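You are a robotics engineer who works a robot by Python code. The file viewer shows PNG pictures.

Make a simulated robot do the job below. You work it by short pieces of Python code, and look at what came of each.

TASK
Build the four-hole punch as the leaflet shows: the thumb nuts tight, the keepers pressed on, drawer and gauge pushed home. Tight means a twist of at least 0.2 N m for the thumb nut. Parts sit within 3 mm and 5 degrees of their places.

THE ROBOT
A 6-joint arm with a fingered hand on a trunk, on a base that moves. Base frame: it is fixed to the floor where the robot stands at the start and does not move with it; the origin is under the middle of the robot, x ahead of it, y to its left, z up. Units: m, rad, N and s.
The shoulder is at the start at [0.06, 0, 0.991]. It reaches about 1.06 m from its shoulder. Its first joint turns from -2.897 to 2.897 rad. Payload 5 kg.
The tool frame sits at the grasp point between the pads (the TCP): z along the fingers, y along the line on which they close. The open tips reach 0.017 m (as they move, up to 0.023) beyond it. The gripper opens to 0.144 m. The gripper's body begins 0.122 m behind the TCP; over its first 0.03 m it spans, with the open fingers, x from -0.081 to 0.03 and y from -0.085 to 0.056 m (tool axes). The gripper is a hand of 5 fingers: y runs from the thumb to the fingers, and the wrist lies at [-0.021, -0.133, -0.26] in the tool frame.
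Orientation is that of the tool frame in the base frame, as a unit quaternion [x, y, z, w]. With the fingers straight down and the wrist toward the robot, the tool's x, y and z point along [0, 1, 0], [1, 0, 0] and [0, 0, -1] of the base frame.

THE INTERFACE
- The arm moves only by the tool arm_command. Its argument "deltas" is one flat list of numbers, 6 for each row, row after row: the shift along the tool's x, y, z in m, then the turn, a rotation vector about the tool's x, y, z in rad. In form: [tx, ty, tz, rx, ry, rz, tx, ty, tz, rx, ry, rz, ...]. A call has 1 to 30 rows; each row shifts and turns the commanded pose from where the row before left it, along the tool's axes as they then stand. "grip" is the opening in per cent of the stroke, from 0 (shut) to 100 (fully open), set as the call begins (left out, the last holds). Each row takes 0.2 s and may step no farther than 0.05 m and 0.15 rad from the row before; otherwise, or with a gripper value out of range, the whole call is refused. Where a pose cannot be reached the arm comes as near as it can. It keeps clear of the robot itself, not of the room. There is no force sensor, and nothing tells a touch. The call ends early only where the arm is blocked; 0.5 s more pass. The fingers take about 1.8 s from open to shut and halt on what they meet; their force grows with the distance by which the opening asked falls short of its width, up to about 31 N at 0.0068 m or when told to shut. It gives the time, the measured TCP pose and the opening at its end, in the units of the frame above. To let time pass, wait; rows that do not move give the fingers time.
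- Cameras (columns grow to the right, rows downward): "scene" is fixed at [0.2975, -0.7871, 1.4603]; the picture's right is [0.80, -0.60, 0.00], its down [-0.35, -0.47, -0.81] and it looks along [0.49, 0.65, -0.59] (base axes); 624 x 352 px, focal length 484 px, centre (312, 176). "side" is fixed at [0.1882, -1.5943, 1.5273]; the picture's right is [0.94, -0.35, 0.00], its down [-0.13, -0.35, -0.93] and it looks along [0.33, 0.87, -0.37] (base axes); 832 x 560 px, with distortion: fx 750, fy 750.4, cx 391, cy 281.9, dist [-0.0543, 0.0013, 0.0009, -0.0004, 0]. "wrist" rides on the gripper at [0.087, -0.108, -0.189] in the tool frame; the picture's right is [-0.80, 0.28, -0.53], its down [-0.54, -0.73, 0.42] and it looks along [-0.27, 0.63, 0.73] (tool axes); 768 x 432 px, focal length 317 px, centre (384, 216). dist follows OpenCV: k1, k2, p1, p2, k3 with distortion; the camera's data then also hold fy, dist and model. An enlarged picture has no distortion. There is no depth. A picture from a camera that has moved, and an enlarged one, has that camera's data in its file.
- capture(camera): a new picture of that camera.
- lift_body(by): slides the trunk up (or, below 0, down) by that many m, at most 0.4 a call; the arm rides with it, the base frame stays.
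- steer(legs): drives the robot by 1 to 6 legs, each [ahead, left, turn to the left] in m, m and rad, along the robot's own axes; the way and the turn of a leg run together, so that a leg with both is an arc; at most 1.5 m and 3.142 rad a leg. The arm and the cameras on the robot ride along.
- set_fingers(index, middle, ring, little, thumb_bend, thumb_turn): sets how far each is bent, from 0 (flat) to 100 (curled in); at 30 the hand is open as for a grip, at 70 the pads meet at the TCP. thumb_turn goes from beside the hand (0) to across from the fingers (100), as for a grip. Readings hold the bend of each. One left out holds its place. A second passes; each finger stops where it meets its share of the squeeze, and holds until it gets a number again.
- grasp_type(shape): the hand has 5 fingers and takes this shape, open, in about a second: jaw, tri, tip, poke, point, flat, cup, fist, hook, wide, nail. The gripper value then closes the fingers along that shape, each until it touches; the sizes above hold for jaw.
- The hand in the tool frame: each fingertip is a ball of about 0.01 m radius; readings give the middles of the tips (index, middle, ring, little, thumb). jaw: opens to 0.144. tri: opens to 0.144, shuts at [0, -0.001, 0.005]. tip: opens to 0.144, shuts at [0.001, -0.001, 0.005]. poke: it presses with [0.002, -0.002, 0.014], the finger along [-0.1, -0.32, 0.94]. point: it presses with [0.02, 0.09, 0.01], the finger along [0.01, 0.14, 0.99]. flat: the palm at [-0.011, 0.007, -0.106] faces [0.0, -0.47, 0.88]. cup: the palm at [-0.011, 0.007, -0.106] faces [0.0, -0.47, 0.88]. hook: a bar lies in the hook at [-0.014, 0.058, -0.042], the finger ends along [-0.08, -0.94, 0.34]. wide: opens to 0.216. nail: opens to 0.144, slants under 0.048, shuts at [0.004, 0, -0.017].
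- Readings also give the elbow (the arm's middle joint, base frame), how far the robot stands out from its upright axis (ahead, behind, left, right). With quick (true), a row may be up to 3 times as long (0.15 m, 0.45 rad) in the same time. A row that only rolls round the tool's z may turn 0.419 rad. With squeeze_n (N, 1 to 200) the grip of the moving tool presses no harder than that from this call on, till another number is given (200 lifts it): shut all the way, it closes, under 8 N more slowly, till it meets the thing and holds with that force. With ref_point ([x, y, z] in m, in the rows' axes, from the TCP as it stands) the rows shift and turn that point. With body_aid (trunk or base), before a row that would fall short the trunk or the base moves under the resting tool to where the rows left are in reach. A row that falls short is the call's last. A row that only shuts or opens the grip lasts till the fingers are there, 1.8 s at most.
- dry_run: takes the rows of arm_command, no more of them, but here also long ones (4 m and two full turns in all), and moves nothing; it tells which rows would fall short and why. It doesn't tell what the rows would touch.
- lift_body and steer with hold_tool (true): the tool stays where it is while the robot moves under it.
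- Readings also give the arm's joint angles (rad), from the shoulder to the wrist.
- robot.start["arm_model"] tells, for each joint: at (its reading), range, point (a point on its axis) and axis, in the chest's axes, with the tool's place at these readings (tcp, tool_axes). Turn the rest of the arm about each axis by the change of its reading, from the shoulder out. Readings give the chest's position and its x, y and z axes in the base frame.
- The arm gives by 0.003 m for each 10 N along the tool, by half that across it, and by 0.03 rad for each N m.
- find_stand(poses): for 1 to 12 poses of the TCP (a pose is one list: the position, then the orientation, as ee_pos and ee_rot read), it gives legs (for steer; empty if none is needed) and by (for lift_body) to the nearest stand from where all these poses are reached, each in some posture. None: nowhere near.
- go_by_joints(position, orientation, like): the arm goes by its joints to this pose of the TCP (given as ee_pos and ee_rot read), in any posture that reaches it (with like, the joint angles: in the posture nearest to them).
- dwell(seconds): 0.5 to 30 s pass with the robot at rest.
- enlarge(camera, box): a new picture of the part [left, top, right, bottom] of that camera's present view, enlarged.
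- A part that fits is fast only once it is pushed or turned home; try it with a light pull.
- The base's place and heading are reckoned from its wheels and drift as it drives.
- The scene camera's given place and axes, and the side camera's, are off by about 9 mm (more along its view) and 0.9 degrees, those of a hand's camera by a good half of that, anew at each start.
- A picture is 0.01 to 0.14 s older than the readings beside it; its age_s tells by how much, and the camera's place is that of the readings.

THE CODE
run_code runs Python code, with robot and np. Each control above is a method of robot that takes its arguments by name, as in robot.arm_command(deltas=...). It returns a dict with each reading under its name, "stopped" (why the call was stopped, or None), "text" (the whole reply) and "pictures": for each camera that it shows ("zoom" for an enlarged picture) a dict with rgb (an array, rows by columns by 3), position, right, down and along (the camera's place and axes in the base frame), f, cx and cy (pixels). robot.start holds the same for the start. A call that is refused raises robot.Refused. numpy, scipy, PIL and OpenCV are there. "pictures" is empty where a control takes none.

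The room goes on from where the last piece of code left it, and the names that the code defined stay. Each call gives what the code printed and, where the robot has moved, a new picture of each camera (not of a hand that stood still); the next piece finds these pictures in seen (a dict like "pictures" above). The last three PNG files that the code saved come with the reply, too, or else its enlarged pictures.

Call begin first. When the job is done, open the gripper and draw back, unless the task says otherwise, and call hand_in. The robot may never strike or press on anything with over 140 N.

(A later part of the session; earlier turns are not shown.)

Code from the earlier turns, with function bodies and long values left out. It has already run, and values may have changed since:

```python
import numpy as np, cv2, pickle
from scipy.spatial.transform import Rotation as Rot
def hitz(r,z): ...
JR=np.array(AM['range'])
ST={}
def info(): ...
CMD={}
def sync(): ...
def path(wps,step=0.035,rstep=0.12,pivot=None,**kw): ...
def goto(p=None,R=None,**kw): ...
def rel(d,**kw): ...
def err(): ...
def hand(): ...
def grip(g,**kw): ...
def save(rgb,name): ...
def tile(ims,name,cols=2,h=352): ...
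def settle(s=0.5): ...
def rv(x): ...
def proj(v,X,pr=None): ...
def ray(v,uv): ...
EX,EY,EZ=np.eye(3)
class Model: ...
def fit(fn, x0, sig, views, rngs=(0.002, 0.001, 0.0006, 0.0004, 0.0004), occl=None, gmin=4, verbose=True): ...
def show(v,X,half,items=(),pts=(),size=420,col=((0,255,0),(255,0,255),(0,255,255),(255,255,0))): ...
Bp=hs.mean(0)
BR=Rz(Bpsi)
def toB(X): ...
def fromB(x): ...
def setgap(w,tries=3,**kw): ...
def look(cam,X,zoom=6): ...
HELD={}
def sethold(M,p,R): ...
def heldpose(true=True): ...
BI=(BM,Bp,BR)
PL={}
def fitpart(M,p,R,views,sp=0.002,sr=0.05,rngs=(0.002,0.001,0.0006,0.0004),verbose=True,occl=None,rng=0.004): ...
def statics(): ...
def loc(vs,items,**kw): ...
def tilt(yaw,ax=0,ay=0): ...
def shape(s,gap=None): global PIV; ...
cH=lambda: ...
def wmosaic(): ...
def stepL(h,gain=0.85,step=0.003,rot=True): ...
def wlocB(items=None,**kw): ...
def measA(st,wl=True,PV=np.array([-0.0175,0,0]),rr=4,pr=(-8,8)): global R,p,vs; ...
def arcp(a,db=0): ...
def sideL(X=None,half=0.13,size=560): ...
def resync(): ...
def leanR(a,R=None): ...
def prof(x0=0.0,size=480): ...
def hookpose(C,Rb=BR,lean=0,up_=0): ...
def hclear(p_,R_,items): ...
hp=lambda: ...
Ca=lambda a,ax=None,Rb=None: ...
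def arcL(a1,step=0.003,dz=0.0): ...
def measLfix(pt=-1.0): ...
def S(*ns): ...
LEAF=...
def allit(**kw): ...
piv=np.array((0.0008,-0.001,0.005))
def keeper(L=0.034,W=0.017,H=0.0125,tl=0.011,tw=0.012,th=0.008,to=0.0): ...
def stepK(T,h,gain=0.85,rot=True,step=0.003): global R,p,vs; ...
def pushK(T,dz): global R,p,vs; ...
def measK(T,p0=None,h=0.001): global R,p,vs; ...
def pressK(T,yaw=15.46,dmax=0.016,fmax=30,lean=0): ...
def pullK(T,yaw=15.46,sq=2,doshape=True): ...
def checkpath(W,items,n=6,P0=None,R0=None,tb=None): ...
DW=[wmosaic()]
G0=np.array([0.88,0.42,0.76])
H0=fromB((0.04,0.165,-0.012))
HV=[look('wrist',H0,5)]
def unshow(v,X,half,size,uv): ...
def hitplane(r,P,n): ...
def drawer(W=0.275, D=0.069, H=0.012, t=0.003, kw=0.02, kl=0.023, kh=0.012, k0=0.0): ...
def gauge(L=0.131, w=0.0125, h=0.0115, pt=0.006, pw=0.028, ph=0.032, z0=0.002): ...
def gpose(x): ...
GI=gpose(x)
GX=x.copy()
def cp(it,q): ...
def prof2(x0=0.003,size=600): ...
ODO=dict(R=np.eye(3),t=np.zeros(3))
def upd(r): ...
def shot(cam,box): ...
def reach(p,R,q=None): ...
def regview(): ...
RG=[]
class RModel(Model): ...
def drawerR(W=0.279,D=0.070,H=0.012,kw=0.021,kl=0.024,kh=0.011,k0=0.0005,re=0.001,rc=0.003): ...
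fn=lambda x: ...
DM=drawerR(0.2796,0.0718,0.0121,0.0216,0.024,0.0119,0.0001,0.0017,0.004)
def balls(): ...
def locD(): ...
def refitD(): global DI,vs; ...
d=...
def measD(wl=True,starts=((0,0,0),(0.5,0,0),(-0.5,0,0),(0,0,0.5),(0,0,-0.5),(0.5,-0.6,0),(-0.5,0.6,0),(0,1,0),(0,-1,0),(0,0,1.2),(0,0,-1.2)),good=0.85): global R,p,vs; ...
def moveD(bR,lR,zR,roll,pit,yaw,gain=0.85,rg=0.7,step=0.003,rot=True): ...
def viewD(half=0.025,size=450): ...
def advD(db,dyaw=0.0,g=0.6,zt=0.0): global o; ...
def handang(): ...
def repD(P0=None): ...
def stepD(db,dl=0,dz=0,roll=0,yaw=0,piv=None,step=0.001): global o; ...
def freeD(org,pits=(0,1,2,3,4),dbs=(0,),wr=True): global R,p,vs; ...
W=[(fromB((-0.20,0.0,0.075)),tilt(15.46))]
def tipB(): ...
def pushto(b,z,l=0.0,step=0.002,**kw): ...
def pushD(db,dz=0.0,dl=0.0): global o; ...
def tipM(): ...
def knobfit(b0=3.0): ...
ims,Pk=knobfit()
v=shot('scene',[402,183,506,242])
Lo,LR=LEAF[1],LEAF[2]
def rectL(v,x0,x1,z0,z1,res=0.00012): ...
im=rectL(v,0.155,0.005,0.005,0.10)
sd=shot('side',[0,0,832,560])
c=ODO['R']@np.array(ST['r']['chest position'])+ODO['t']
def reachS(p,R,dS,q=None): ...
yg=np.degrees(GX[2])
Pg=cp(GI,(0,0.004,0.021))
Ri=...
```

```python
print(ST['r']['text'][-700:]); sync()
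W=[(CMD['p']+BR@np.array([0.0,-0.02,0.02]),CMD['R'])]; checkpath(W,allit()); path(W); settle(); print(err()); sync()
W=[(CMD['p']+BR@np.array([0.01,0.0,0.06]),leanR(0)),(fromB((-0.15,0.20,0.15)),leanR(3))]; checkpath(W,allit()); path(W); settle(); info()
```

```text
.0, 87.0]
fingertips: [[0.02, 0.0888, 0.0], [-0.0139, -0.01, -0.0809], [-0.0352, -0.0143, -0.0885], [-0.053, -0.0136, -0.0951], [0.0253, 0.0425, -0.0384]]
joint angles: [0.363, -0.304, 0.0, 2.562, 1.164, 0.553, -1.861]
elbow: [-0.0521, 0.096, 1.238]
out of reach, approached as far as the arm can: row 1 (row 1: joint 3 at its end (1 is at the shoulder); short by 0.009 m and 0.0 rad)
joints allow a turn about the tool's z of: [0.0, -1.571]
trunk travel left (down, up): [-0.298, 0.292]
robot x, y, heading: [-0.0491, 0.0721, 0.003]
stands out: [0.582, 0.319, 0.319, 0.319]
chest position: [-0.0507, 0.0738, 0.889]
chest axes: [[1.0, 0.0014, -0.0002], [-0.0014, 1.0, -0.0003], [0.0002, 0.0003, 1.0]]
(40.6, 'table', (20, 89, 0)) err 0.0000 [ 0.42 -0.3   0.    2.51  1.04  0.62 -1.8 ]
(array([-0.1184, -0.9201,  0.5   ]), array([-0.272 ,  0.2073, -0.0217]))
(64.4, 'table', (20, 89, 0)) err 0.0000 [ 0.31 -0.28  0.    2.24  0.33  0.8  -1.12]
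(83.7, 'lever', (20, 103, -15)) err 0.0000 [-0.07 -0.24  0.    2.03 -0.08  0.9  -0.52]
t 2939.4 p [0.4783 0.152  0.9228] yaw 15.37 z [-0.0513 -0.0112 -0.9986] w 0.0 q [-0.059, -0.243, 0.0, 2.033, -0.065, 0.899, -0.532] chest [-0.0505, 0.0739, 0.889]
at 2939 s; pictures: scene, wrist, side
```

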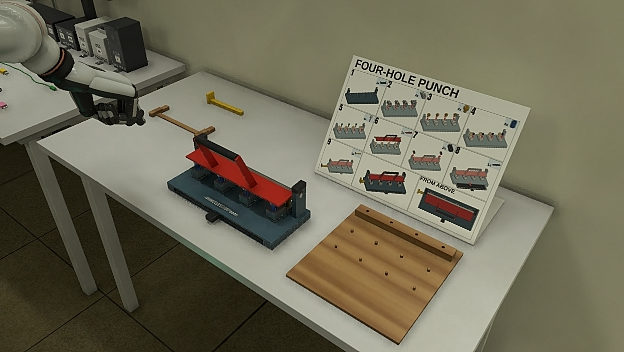

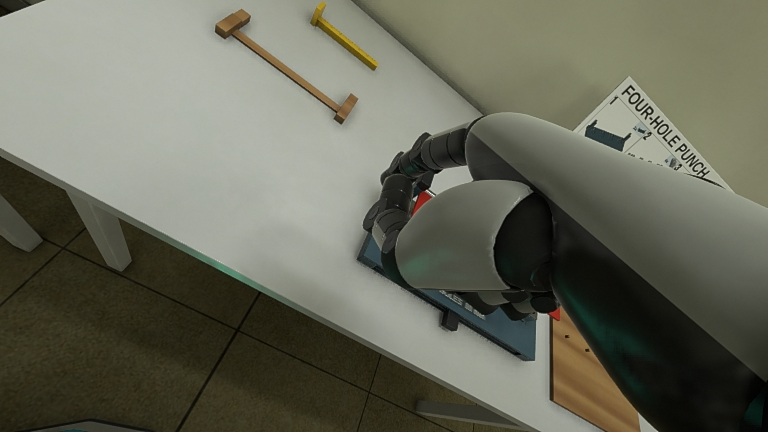

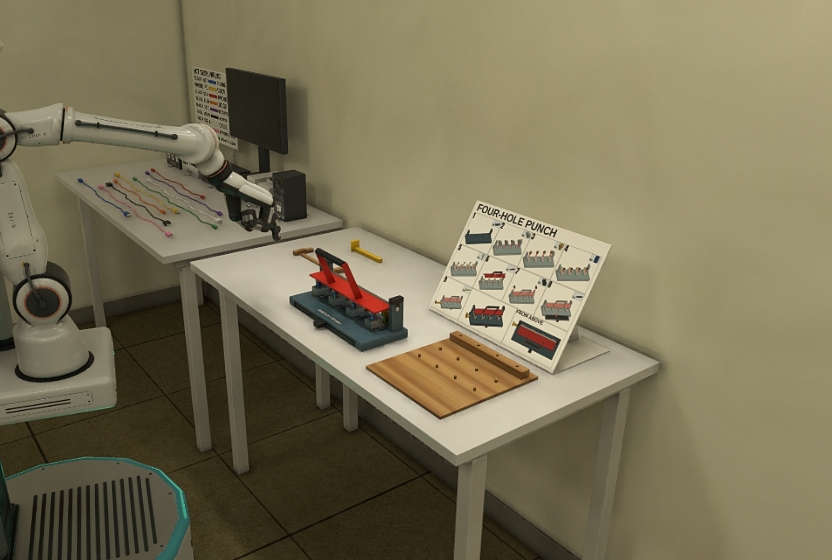

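```python
sync(); shape('tip',0.026); hand()
d=BR@np.array([0.14,0.09,0]); r=upd(robot.steer(legs=[[float(d[0]),float(d[1]),0.0]])); settle(1); sync(); info(); print(ST['r']['robot x, y, heading'])
RG=[]
for P,R_ in ((fromB((0.05,0.17,0.16)),tilt(15.46)),(fromB((-0.01,0.27,0.10)),leanR(-15,tilt(-55))),(fromB((0.0,0.30,0.05)),leanR(-20,tilt(-74.54)))):
    W=[(P,R_)]; checkpath(W,allit()); path(W); settle(); v=wmosaic()
    d=loc([v],statics(),sp=0.006,sr=0.006,rngs=(0.008,0.006,0.004,0.003,0.002,0.001,0.0006,0.0004)); RG.append((v,ST['p'].copy(),d))
tile([show(g[0],fromB((0.02,0.13,0.02)),0.11,[BI,PL['lever']],size=600) for g in RG],'a.png',3,600)
```

```text
w 0.0272 bend [63.0, 93.0, 95.0, 96.0, 62.0, 100.0] idx [0.0, 0.0224, 0.0042] mid [-0.0116, -0.005, -0.0671] th [0.0002, -0.0245, 0.0043]
t 2945.8 p [0.5864 0.2744 0.9241] yaw 15.37 z [-0.0513 -0.0112 -0.9986] w 0.0272 q [-0.058, -0.243, 0.0, 2.033, -0.065, 0.901, -0.534] chest [0.0589, 0.1952, 0.888]
[0.0564, 0.1948, 0.0]
(64.4, 'kL', (0, -25, 4)) err 0.0000 [ 0.17 -0.01  0.    1.79  0.12  0.93 -0.87]
 loc d [ 1.9   2.18 -0.59] [-0.02 -0.17 -0.01] 493/667
(55.1, 'kL', (0, 22, 4)) err 0.0000 [-0.41 -0.22  0.    2.22 -1.17  1.11  1.62]
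 loc d [2.5  1.68 0.02] [-0.11  0.01 -0.04] 444/706
(58.5, 'table', (0, -24, 4)) err 0.0000 [-0.51 -0.05  0.    2.18 -1.19  1.23  2.05]
 loc d [1.5  1.63 0.07] [-0.11 -0.15 -0.08] 732/1320
at 2953 s; pictures: scene, wrist, side, a.png
```

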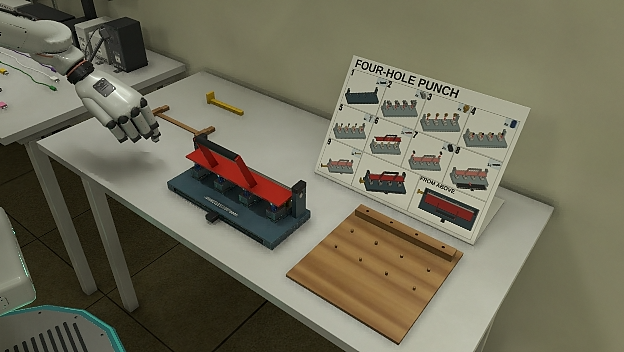

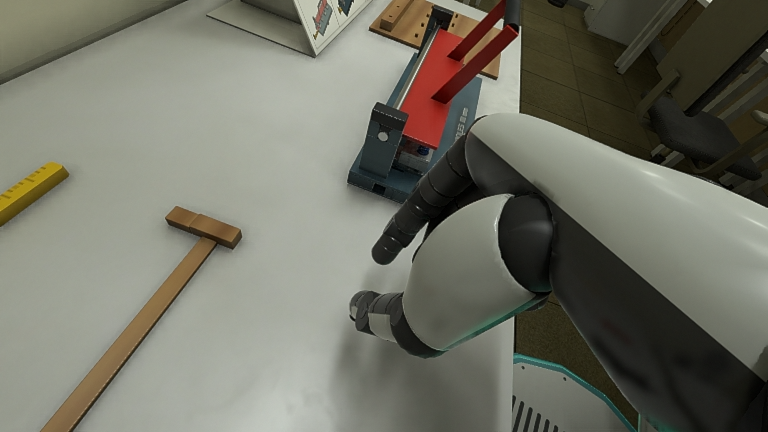

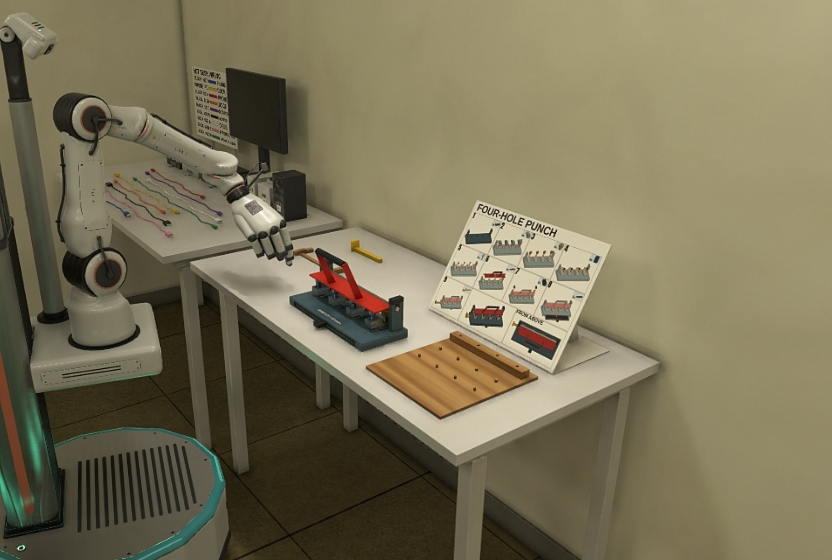

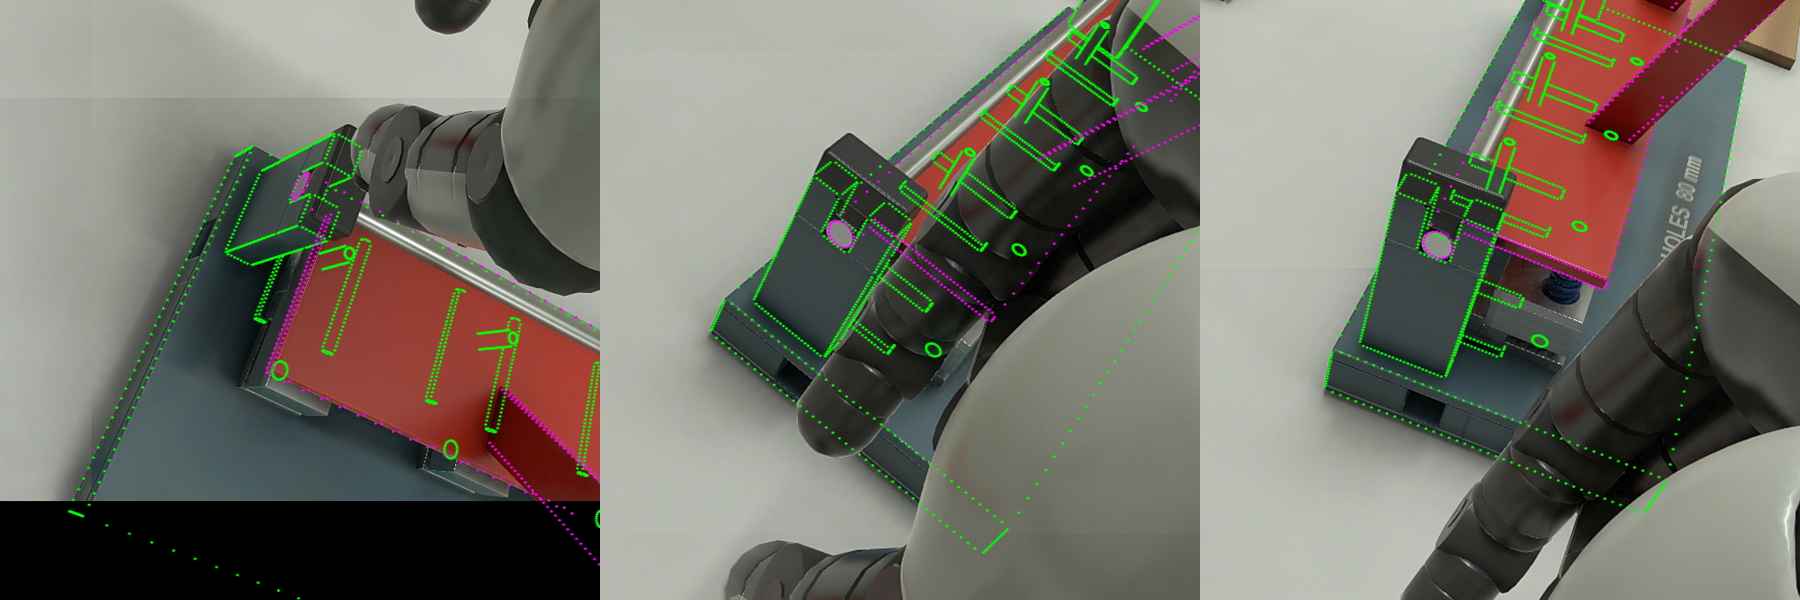

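```python
ODO['t']=ODO['t']+np.array([0.002,0.0018,0]); settle(); sync()
w=[look('wrist',H0,4),shot('wrist',[300,20,556,164])]; w[1]['balls']=balls(); loc(w,statics())
def holeM(b0,b1,z0,z1,l=0.1649):
    M=Model()
    for A,B in (((b0,l,z0),(b0,l,z1)),((b1,l,z0),(b1,l,z1)),((b0,l,z1),(b1,l,z1)),((b0,l,z0),(b1,l,z0))): M.line(A,B)
    return M
for v in (w[0],HV[0]):
    x=fit(lambda x:(holeM(*x),Bp,BR),[0.0244,0.0393,-0.0187,-0.0052],[0.001]*4,[v],rngs=(0.001,0.0006,0.0004)); print((x*1000).round(2))
HM=(holeM(*x),Bp,BR)
v=look('wrist',H0,6); v['d']=w[0]['d']
ims=[show(v,fromB((0.032,0.165,-0.012)),0.018,[HM],size=500),show(v,fromB((0.032,0.165,-0.012)),0.018,[],size=500)]
GV=[look('scene',G0,6),look('side',G0,6)]
x=fit(gpose,GX,np.r_[0.002,0.002,0.02,0.0003,[0.001]*6,0.0002],GV,rngs=(0.001,0.0007,0.0005),occl=statics()); print(x[:2],np.degrees(x[2]),(x[3:]*1000).round(2)); GX=x.copy(); GI=gpose(x)
yg=np.degrees(GX[2]); Rg=leanR(-20,tilt(yg-90)); Rg=rv(GI[2][:,1]*np.radians(-20))@tilt(yg-90)
Pg=cp(GI,(0,0.0039,0.0205)); G=Pg-Rg@piv
W=[(CMD['p']+BR@np.array([0.05,0.05,0.03]),Rg),(G+EZ*0.06,Rg),(G+EZ*0.035,Rg)]; checkpath(W,allit(g=GI)); path(W); settle()
w=[look('wrist',cp(GI,(0,-0.02,0.01)),3),look('wrist',cp(GI,(0,-0.11,0)),3)]; loc(w,[GI],sp=0.0015); print(((ST['tp']-G)@GI[2]*1000).round(1))
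ims+=[show(w[0],cp(GI,(0,-0.02,0.01)),0.05,[GI],size=500),show(w[1],cp(GI,(0,-0.11,0)),0.04,[GI],size=500)]
tile(ims,'a.png',2,500)
```

```text
loc d [-0.46 -0.04  0.26] [-0.09 -0.11 -0.09] 816/1443
 fit [('wrist', '32/34', 0.02)]
[ 24.5   39.27 -18.48  -5.06]
 fit [('wrist', '34/34', 0.01)]
[ 24.14  39.05 -18.38  -5.03]
 fit [('scene', '241/265', 0.05), ('side', '242/265', 0.06)]
[0.8646 0.481 ] 16.765586337087353 [ -0.53 129.76  13.37  11.85   7.92  26.83  33.24   0.  ]
(63.7, 'table', (0, -25, 4)) err 0.0000 [-0.59  0.07  0.    1.96 -1.18  1.35  1.96]
(45.6, 'g', (0, -25, 4)) err 0.0000 [-0.56  0.88  0.    0.8  -1.23  1.66  1.57]
(23.1, 'g', (0, -25, 4)) err 0.0000 [-0.56  0.89  0.    0.85 -1.21  1.6   1.64]
 loc d [-0.58 -0.82 -1.79] [ 0.01 -0.01  0.13] 109/131
[ 0.6 -1.  34.6]
at 2957 s; pictures: scene, wrist, side, a.png
```

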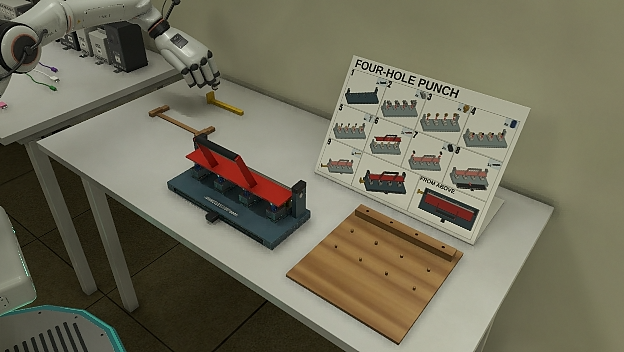

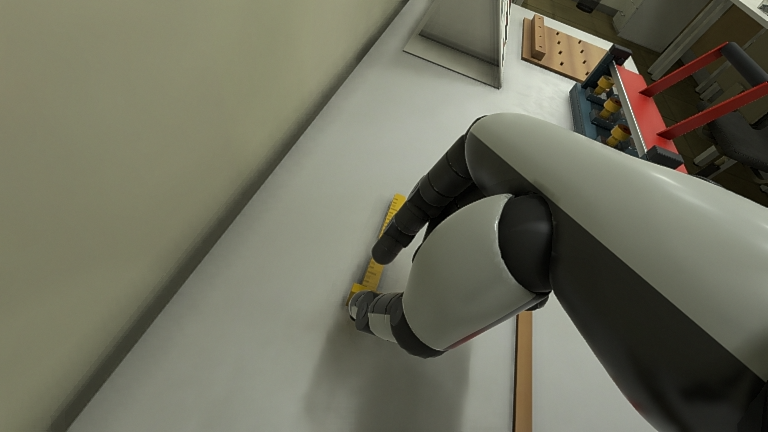

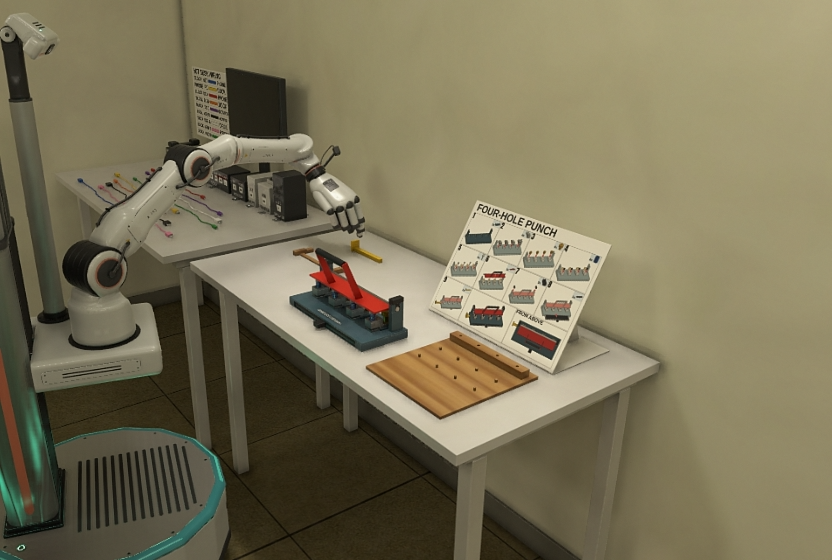

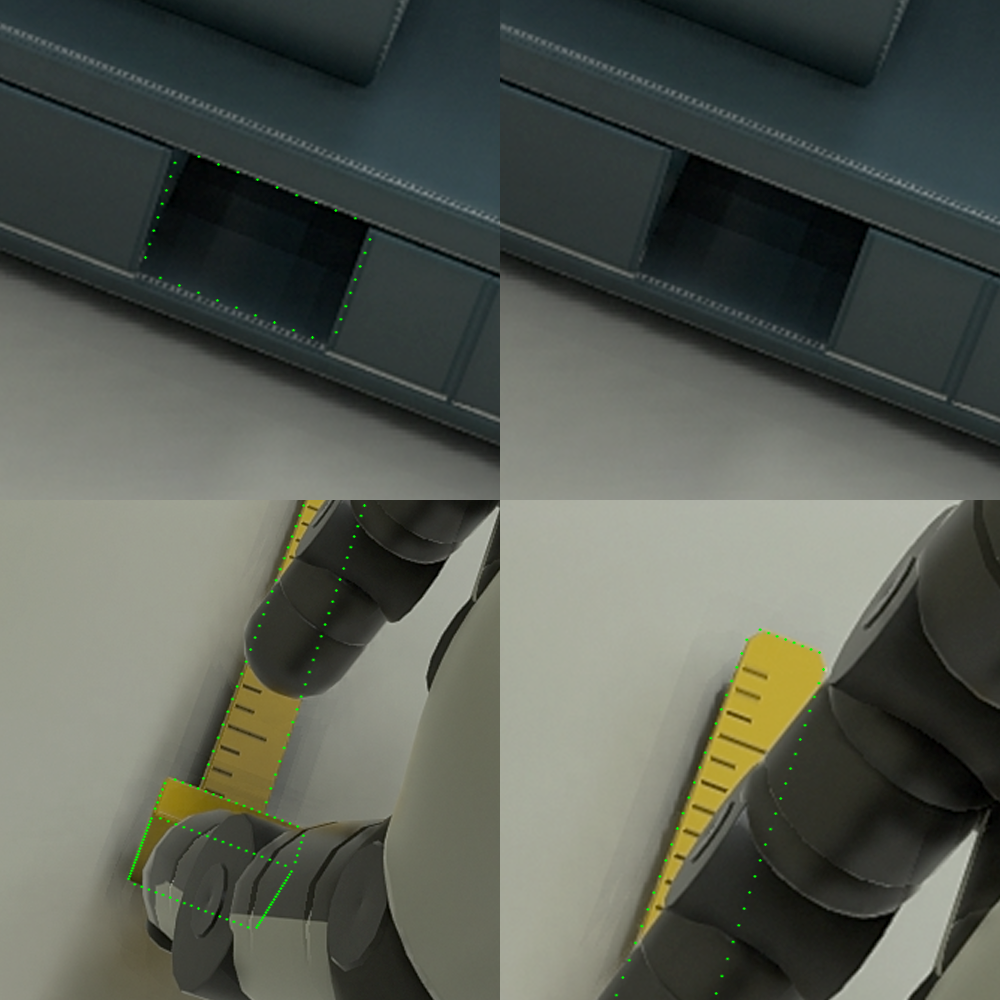

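```python
HM=(holeM(0.0244,0.0393,-0.0187,-0.0051),Bp,BR); GM=GI[0]; GI=(GM,np.r_[GI[1][:2],0.7499+0.0059],GI[2])
setgap(0.020,squeeze_n=25); hand()
f=np.array(ST['r']['fingertips']); pv=(f[0]+f[4])/2; pv[0]=0.0005; print(pv)
Pg=cp(GI,(0,0.0039,0.0215)); G=Pg-Rg@pv
def locG():
    settle(); w=[look('wrist',cp(GI,(0,-0.02,0.01)),3),look('wrist',cp(GI,(0,-0.11,0)),3)]; loc(w,[GI],sp=0.001); print('at',((ST['tp']-G)@GI[2]*1000).round(1),'read',((ST['p']-G)@GI[2]*1000).round(1)); return w
goto(G+EZ*0.02,step=0.005); w=locG()
for k in range(3):
    d=G-ST['tp']; d[2]=(G-(ST['tp']+ST['p'])/2)[2]
    if k and np.abs(d).max()<0.0008: break
    rel(d*(0.8 if k else 1)+EZ*(0 if k else 0.001),step=0.004); w=locG()
tile([show(w[0],cp(GI,(0,-0.01,0.015)),0.04,[GI],size=450),show(w[1],cp(GI,(0,-0.11,0)),0.04,[GI],size=450)]+[show(look(c,Pg,6),Pg,0.05,[GI],size=450) for c in ('scene','side')],'a.png',2,450)
```

```text
regap 0.0174 0.019999999999999993
w 0.0196 bend [64.0, 93.0, 95.0, 96.0, 65.0, 100.0] idx [0.0009, 0.0201, 0.0057] mid [-0.0117, -0.0056, -0.0675] th [0.0002, -0.0219, 0.0037]
[ 0.0005 -0.0009  0.0047]
 loc d [ 0.82 -0.22 -0.74] [ 0.02 -0.01  0.09] 89/107
at [ 0.4 -2.2 20.4] read [ 0.4 -2.6 20.3]
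 loc d [ 0.92 -0.49 -0.32] [ 0.   -0.01  0.08] 98/121
at [ 0.3 -0.8 -0. ] read [ 0.8 -0.2  1.2]
at 2964 s; pictures: scene, wrist, side, a.png
```

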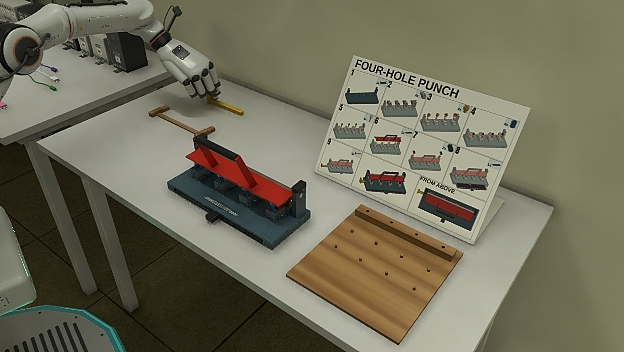

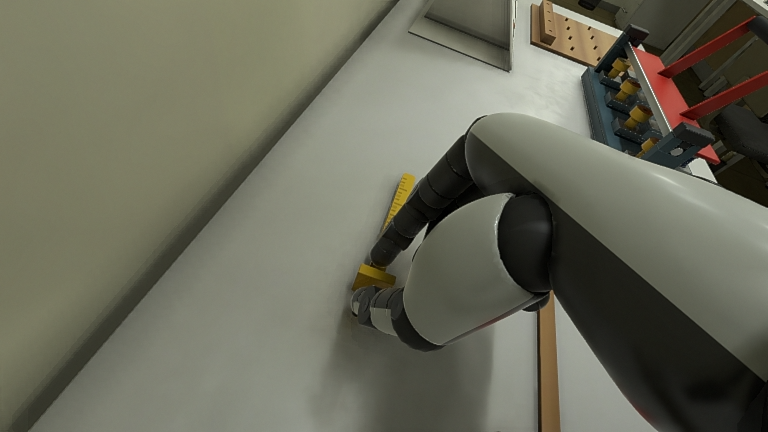

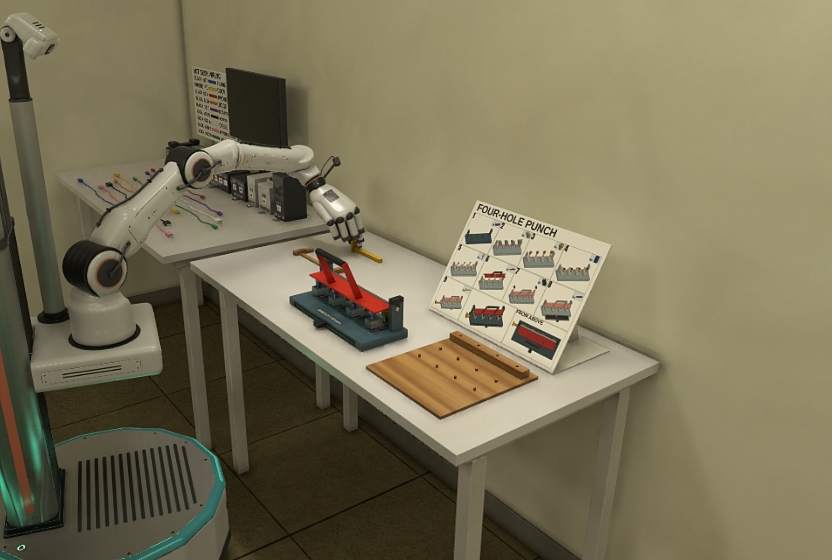

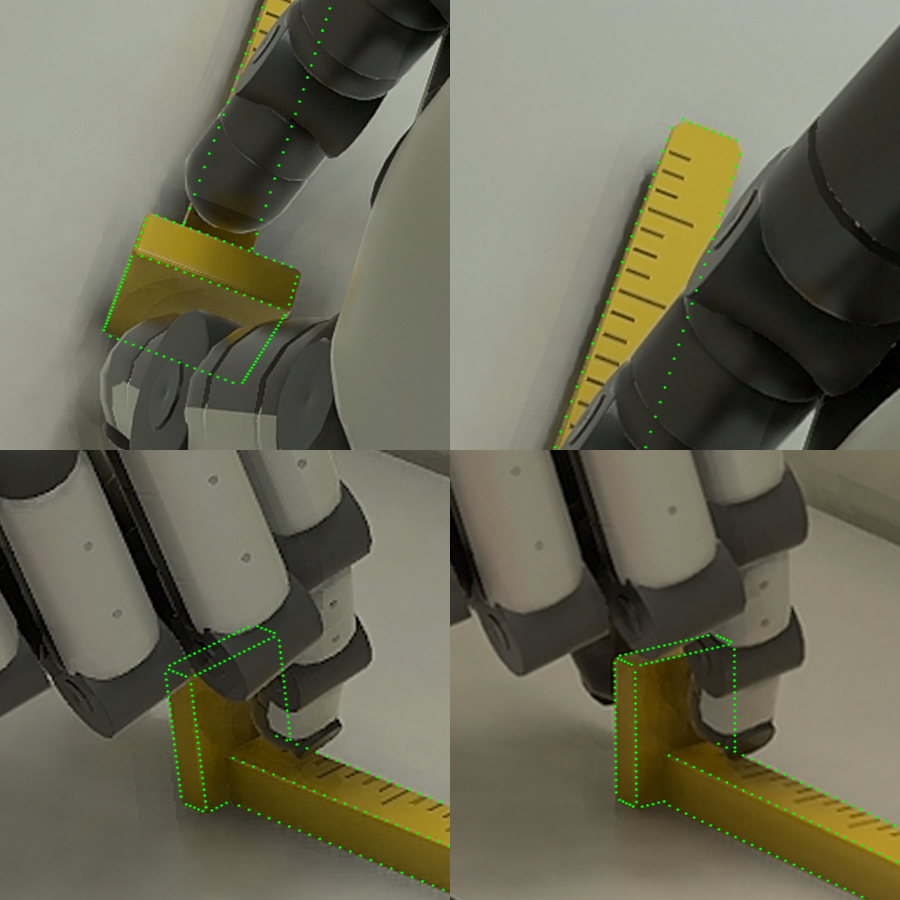

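```python
r=grip(0,squeeze_n=25); print(r['gripper_width'],r['fingertips'][0],r['fingertips'][4],r['ee_pos'])
settle()
w=[look('wrist',cp(GI,(0,-0.02,0.01)),3),look('wrist',cp(GI,(0,-0.11,0)),3),look('scene',cp(GI,(0,-0.06,0)),4),look('side',cp(GI,(0,-0.06,0)),6)]
tile([show(v,cp(GI,(0,-0.06,0)) if i>1 else cp(GI,(0,-0.02,0.01)) if i==0 else cp(GI,(0,-0.11,0)),0.08 if i>1 else 0.04,[GI]) for i,v in enumerate(w)],'a.png',2,450)
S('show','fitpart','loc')
```

```text
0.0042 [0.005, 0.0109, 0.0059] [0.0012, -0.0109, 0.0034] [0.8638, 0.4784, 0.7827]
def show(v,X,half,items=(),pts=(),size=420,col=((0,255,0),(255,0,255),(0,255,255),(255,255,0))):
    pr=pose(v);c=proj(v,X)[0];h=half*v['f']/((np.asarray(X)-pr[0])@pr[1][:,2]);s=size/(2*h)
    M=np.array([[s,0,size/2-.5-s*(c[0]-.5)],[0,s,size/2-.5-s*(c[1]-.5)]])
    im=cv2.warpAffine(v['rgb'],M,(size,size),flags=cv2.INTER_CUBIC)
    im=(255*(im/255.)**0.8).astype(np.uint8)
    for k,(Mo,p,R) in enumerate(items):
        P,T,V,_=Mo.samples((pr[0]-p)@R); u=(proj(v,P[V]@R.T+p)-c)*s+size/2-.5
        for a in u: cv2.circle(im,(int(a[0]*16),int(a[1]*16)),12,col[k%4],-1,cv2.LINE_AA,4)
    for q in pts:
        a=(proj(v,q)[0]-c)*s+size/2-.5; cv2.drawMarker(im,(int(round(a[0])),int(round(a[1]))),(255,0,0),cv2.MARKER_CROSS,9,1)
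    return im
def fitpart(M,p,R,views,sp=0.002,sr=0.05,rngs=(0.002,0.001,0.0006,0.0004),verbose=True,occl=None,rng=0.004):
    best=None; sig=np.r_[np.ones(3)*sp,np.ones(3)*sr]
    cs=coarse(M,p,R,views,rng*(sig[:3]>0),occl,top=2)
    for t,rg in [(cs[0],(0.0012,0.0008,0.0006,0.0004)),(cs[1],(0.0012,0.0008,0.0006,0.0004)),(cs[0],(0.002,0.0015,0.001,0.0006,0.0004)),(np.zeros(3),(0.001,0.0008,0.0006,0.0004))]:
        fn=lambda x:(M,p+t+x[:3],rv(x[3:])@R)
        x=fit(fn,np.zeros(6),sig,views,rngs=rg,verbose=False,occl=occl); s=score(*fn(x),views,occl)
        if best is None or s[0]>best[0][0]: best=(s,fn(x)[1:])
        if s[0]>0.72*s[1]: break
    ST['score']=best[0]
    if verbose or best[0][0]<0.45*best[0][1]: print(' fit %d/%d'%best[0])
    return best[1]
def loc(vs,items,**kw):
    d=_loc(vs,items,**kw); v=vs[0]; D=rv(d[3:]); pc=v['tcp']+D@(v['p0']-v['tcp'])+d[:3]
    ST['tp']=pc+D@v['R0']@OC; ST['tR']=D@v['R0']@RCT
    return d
at 2966 s; pictures: scene, wrist, side, a.png
```

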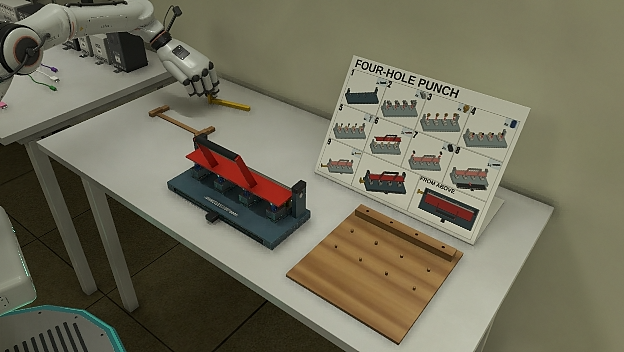

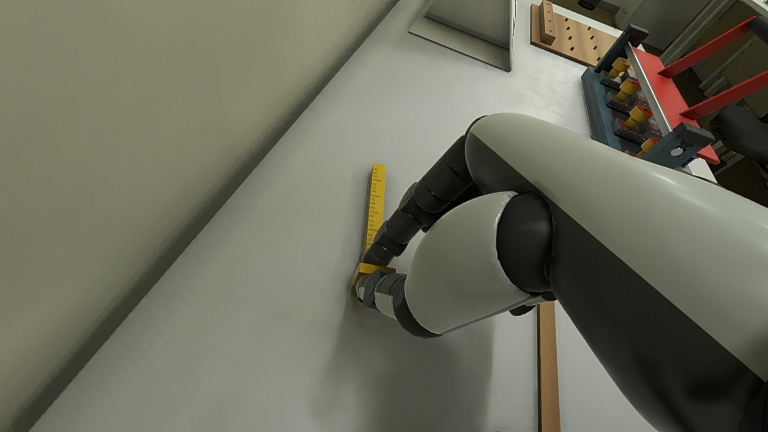

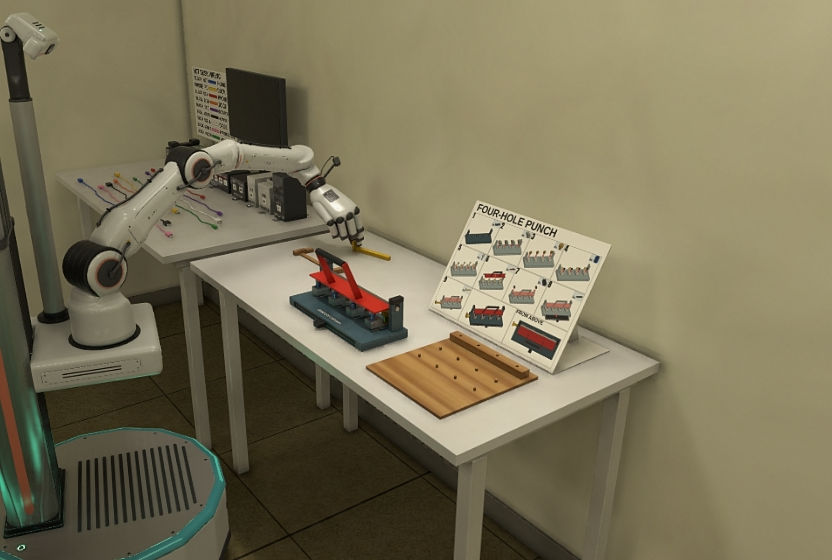

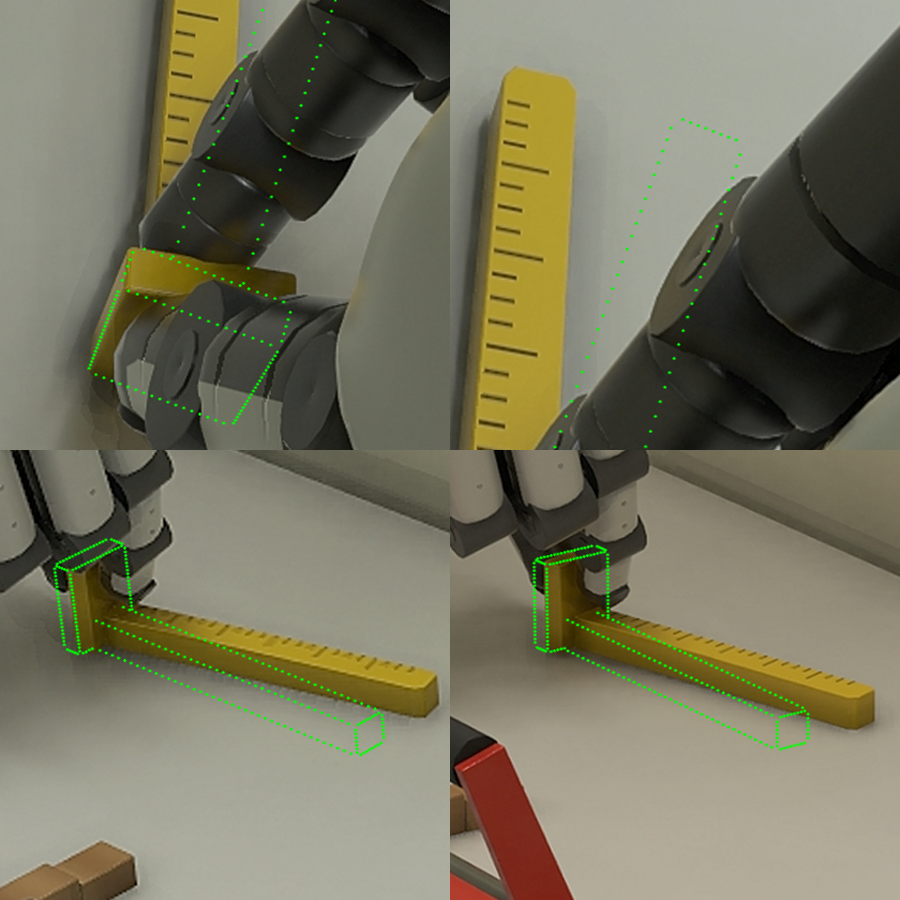

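```python
best=None
for ya in (10,12,14,16):
  for pi in (0,-2,2):
    R0=rv(np.array([0,0,np.radians(ya)]))@GI[2]@rv(np.array([np.radians(pi),0,0]))
    p,R=fitpart(GM,GI[1],R0,w,sp=0.002,sr=0.05,verbose=False,occl=[])
    s=ST['score']
    if best is None or s[0]>best[0][0]: best=(s,p,R)
s,p,R=best; print(s,p,Rot.from_matrix(R).as_euler('ZXY',degrees=True))
GH=(GM,p,R)
tile([show(v,cp(GH,(0,-0.06,0)) if i>1 else cp(GH,(0,-0.02,0.01)) if i==0 else cp(GH,(0,-0.11,0)),0.08 if i>1 else 0.04,[GH]) for i,v in enumerate(w)],'a.png',2,450)
print(ST['r']['fingertips'], ST['r']['bend'])
```

```text
(np.int64(530), np.int64(706)) [0.8671 0.4788 0.7571] [30.4755  0.4921 -1.1309]
[[0.005, 0.0109, 0.0059], [-0.0119, -0.0048, -0.0817], [-0.0347, -0.0085, -0.0922], [-0.052, -0.0083, -0.0992], [0.0012, -0.0109, 0.0034]] [69.0, 100.0, 100.0, 100.0, 69.0, 100.0]
at 2966 s; pictures: a.png
```

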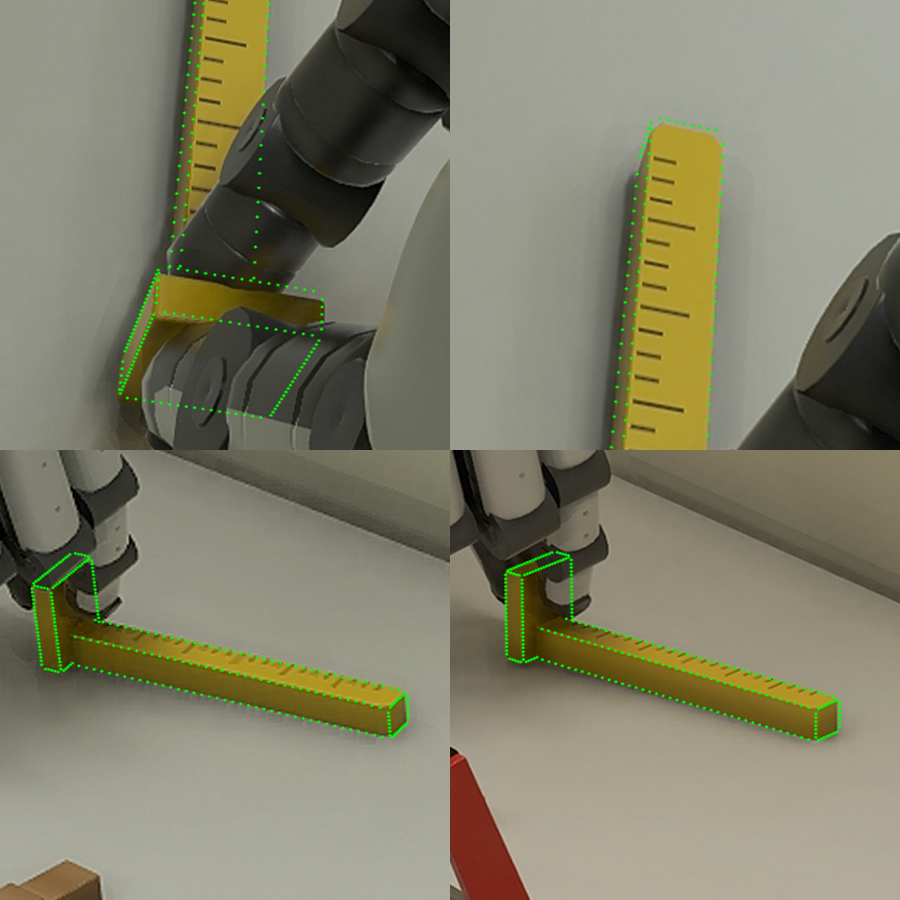

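```python
sethold(*GH)
print(HELD['p'],Rot.from_matrix(HELD['R']).as_euler('ZXY',degrees=True))
goto(CMD['p']+np.array([0,0,0.010]),CMD['R'],step=0.002); settle()
ST['tp']=ST['tp']; 
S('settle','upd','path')
p,R=heldpose(); print(p, ST['p'],ST['tp'])
GH=(GM,p,R)
w=[look('wrist',cp(GH,(0,-0.02,0.01)),3),look('wrist',cp(GH,(0,-0.11,0)),3),look('scene',cp(GH,(0,-0.06,0)),4),look('side',cp(GH,(0,-0.06,0)),6)]
tile([show(v,cp(GH,(0,-0.06,0)) if i>1 else cp(GH,(0,-0.02,0.01)) if i==0 else cp(GH,(0,-0.11,0)),0.08 if i>1 else 0.04,[GH]) for i,v in enumerate(w)],'a.png',2,450)
```

```text
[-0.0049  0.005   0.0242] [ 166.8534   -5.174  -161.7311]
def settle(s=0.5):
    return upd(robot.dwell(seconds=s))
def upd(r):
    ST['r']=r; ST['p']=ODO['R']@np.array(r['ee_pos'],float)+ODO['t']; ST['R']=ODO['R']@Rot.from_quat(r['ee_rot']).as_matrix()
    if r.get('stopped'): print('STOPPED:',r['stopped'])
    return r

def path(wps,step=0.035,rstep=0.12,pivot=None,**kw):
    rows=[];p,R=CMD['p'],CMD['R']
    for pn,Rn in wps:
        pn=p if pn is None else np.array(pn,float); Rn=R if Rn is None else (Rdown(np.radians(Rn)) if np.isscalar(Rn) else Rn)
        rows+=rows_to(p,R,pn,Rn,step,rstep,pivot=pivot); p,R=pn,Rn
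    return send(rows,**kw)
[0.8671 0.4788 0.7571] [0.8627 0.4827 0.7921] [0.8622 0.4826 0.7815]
at 2968 s; pictures: scene, wrist, side, a.png
```

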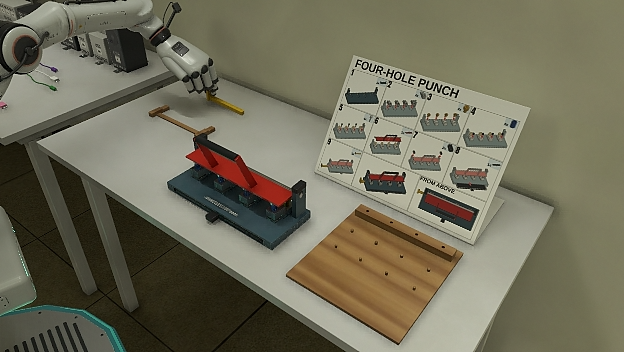

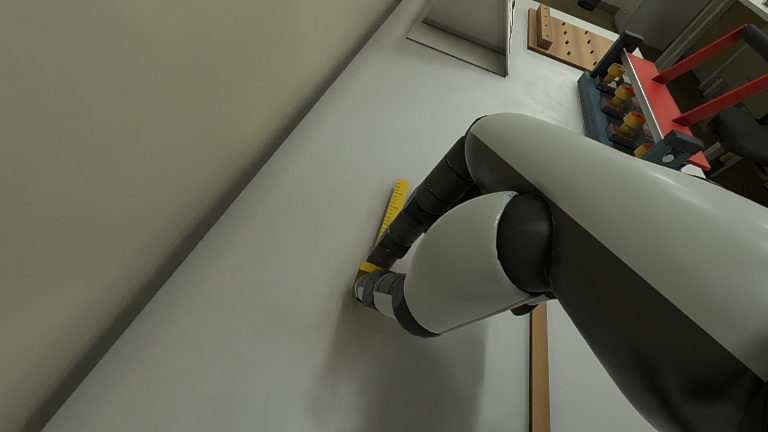

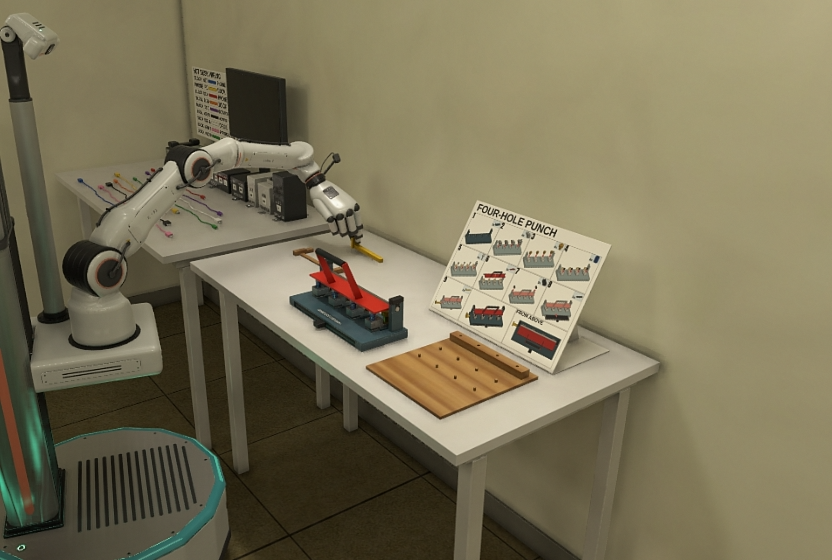

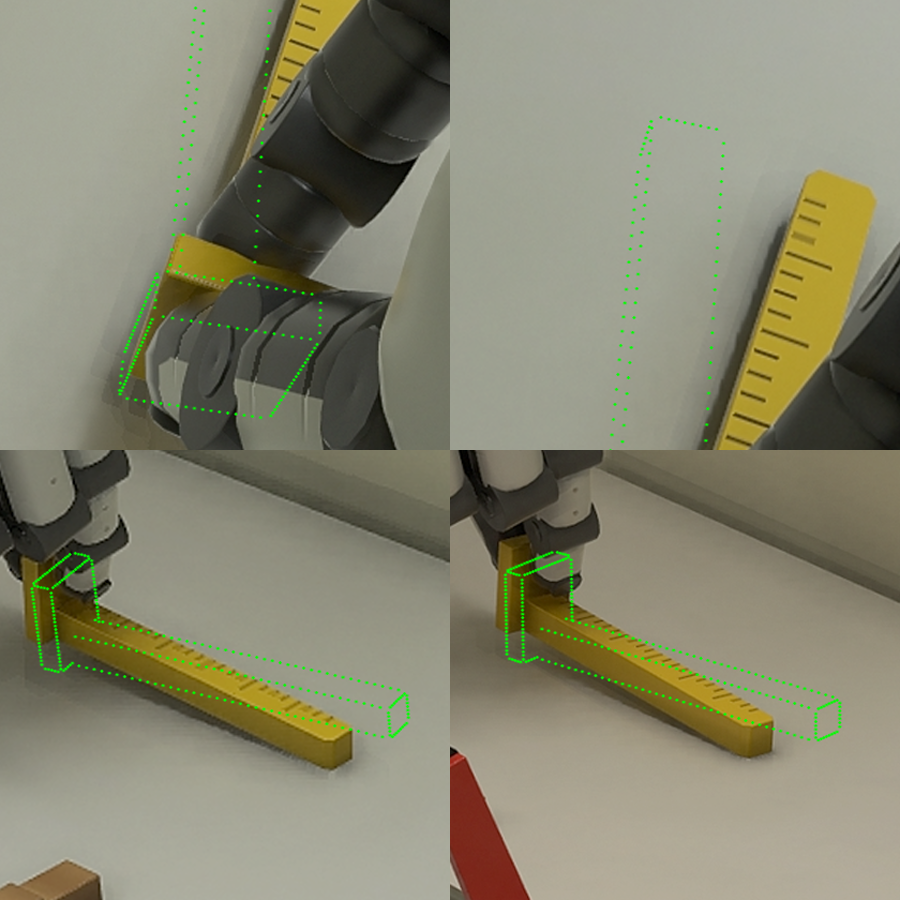

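```python
print(ST['r']['fingertips'], ST['r']['bend'],ST['r']['gripper_width'])
def fitG(w,p0,yaws,pits,verbose=True):
    best=None
    for ya in yaws:
      for pi in pits:
        R0=Rot.from_euler('ZXY',[ya,pi,0],degrees=True).as_matrix()
        p,R=fitpart(GM,p0,R0,w,sp=0.002,sr=0.06,verbose=False,occl=[])
        s=ST['score']
        if best is None or s[0]>best[0][0]: best=(s,p,R)
    s,p,R=best
    if verbose: print(s,p,Rot.from_matrix(R).as_euler('ZXY',degrees=True).round(2),'tip z',cp((GM,p,R),(0,-0.1298,-0.0059)))
    return (GM,p,R)
GH=fitG(w,np.array([0.8646,0.479,0.767]),(14,17,20),(2,5))
def showG(w,GH):
    tile([show(v,cp(GH,(0,-0.06,0)) if i>1 else cp(GH,(0,-0.02,0.01)) if i==0 else cp(GH,(0,-0.11,0)),0.08 if i>1 else 0.04,[GH]) for i,v in enumerate(w)],'a.png',2,450)
showG(w,GH)
```

```text
[[0.0017, 0.0109, 0.0045], [-0.0116, -0.0028, -0.0833], [-0.0361, -0.0057, -0.0932], [-0.0526, -0.0071, -0.1001], [0.0011, -0.0106, 0.0041]] [69.0, 100.0, 100.0, 100.0, 69.0, 100.0] 0.0038
(np.int64(471), np.int64(580)) [0.8644 0.4805 0.7667] [18.06  4.92  0.36] tip z [0.9043 0.358  0.7497]
at 2968 s; pictures: a.png
```

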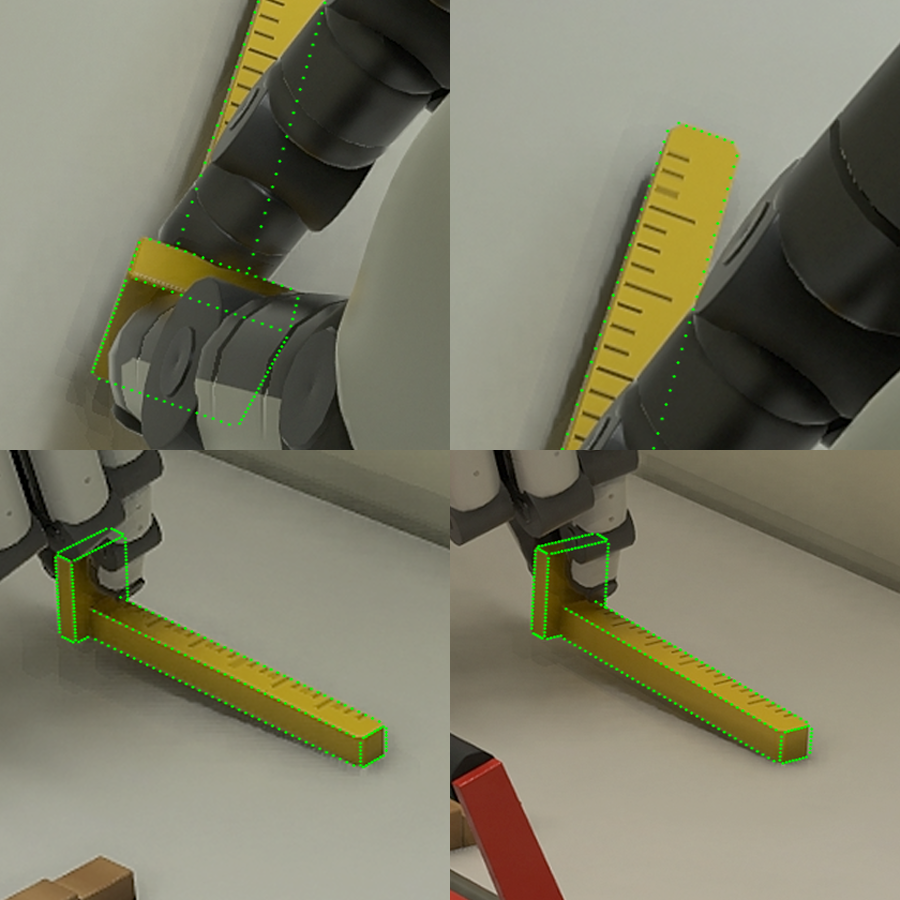

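```python
goto(CMD['p']+np.array([0,0,0.010]),CMD['R'],step=0.002); settle()
print(ST['r']['fingertips'], ST['r']['bend'],ST['r']['gripper_width'])
def viewsG(GH): return [look('wrist',cp(GH,(0,-0.02,0.01)),3),look('wrist',cp(GH,(0,-0.11,0)),3),look('scene',cp(GH,(0,-0.06,0)),4),look('side',cp(GH,(0,-0.06,0)),6)]
GH=(GM,GH[1]+np.array([0,0,0.01]),GH[2])
w=viewsG(GH)
GH=fitG(w,GH[1],(18,),(5,7,9))
showG(w,GH)
```

```text
[[0.0034, 0.0119, 0.006], [-0.0116, -0.0028, -0.0833], [-0.0361, -0.0057, -0.0932], [-0.0526, -0.0071, -0.1001], [0.0018, -0.0106, 0.0046]] [69.0, 100.0, 100.0, 100.0, 69.0, 100.0] 0.0038
 fit 277/701
(np.int64(500), np.int64(663)) [0.8661 0.4809 0.7769] [19.56  5.37 -0.48] tip z [0.9092 0.3597 0.7588]
at 2970 s; pictures: scene, wrist, side, a.png
```

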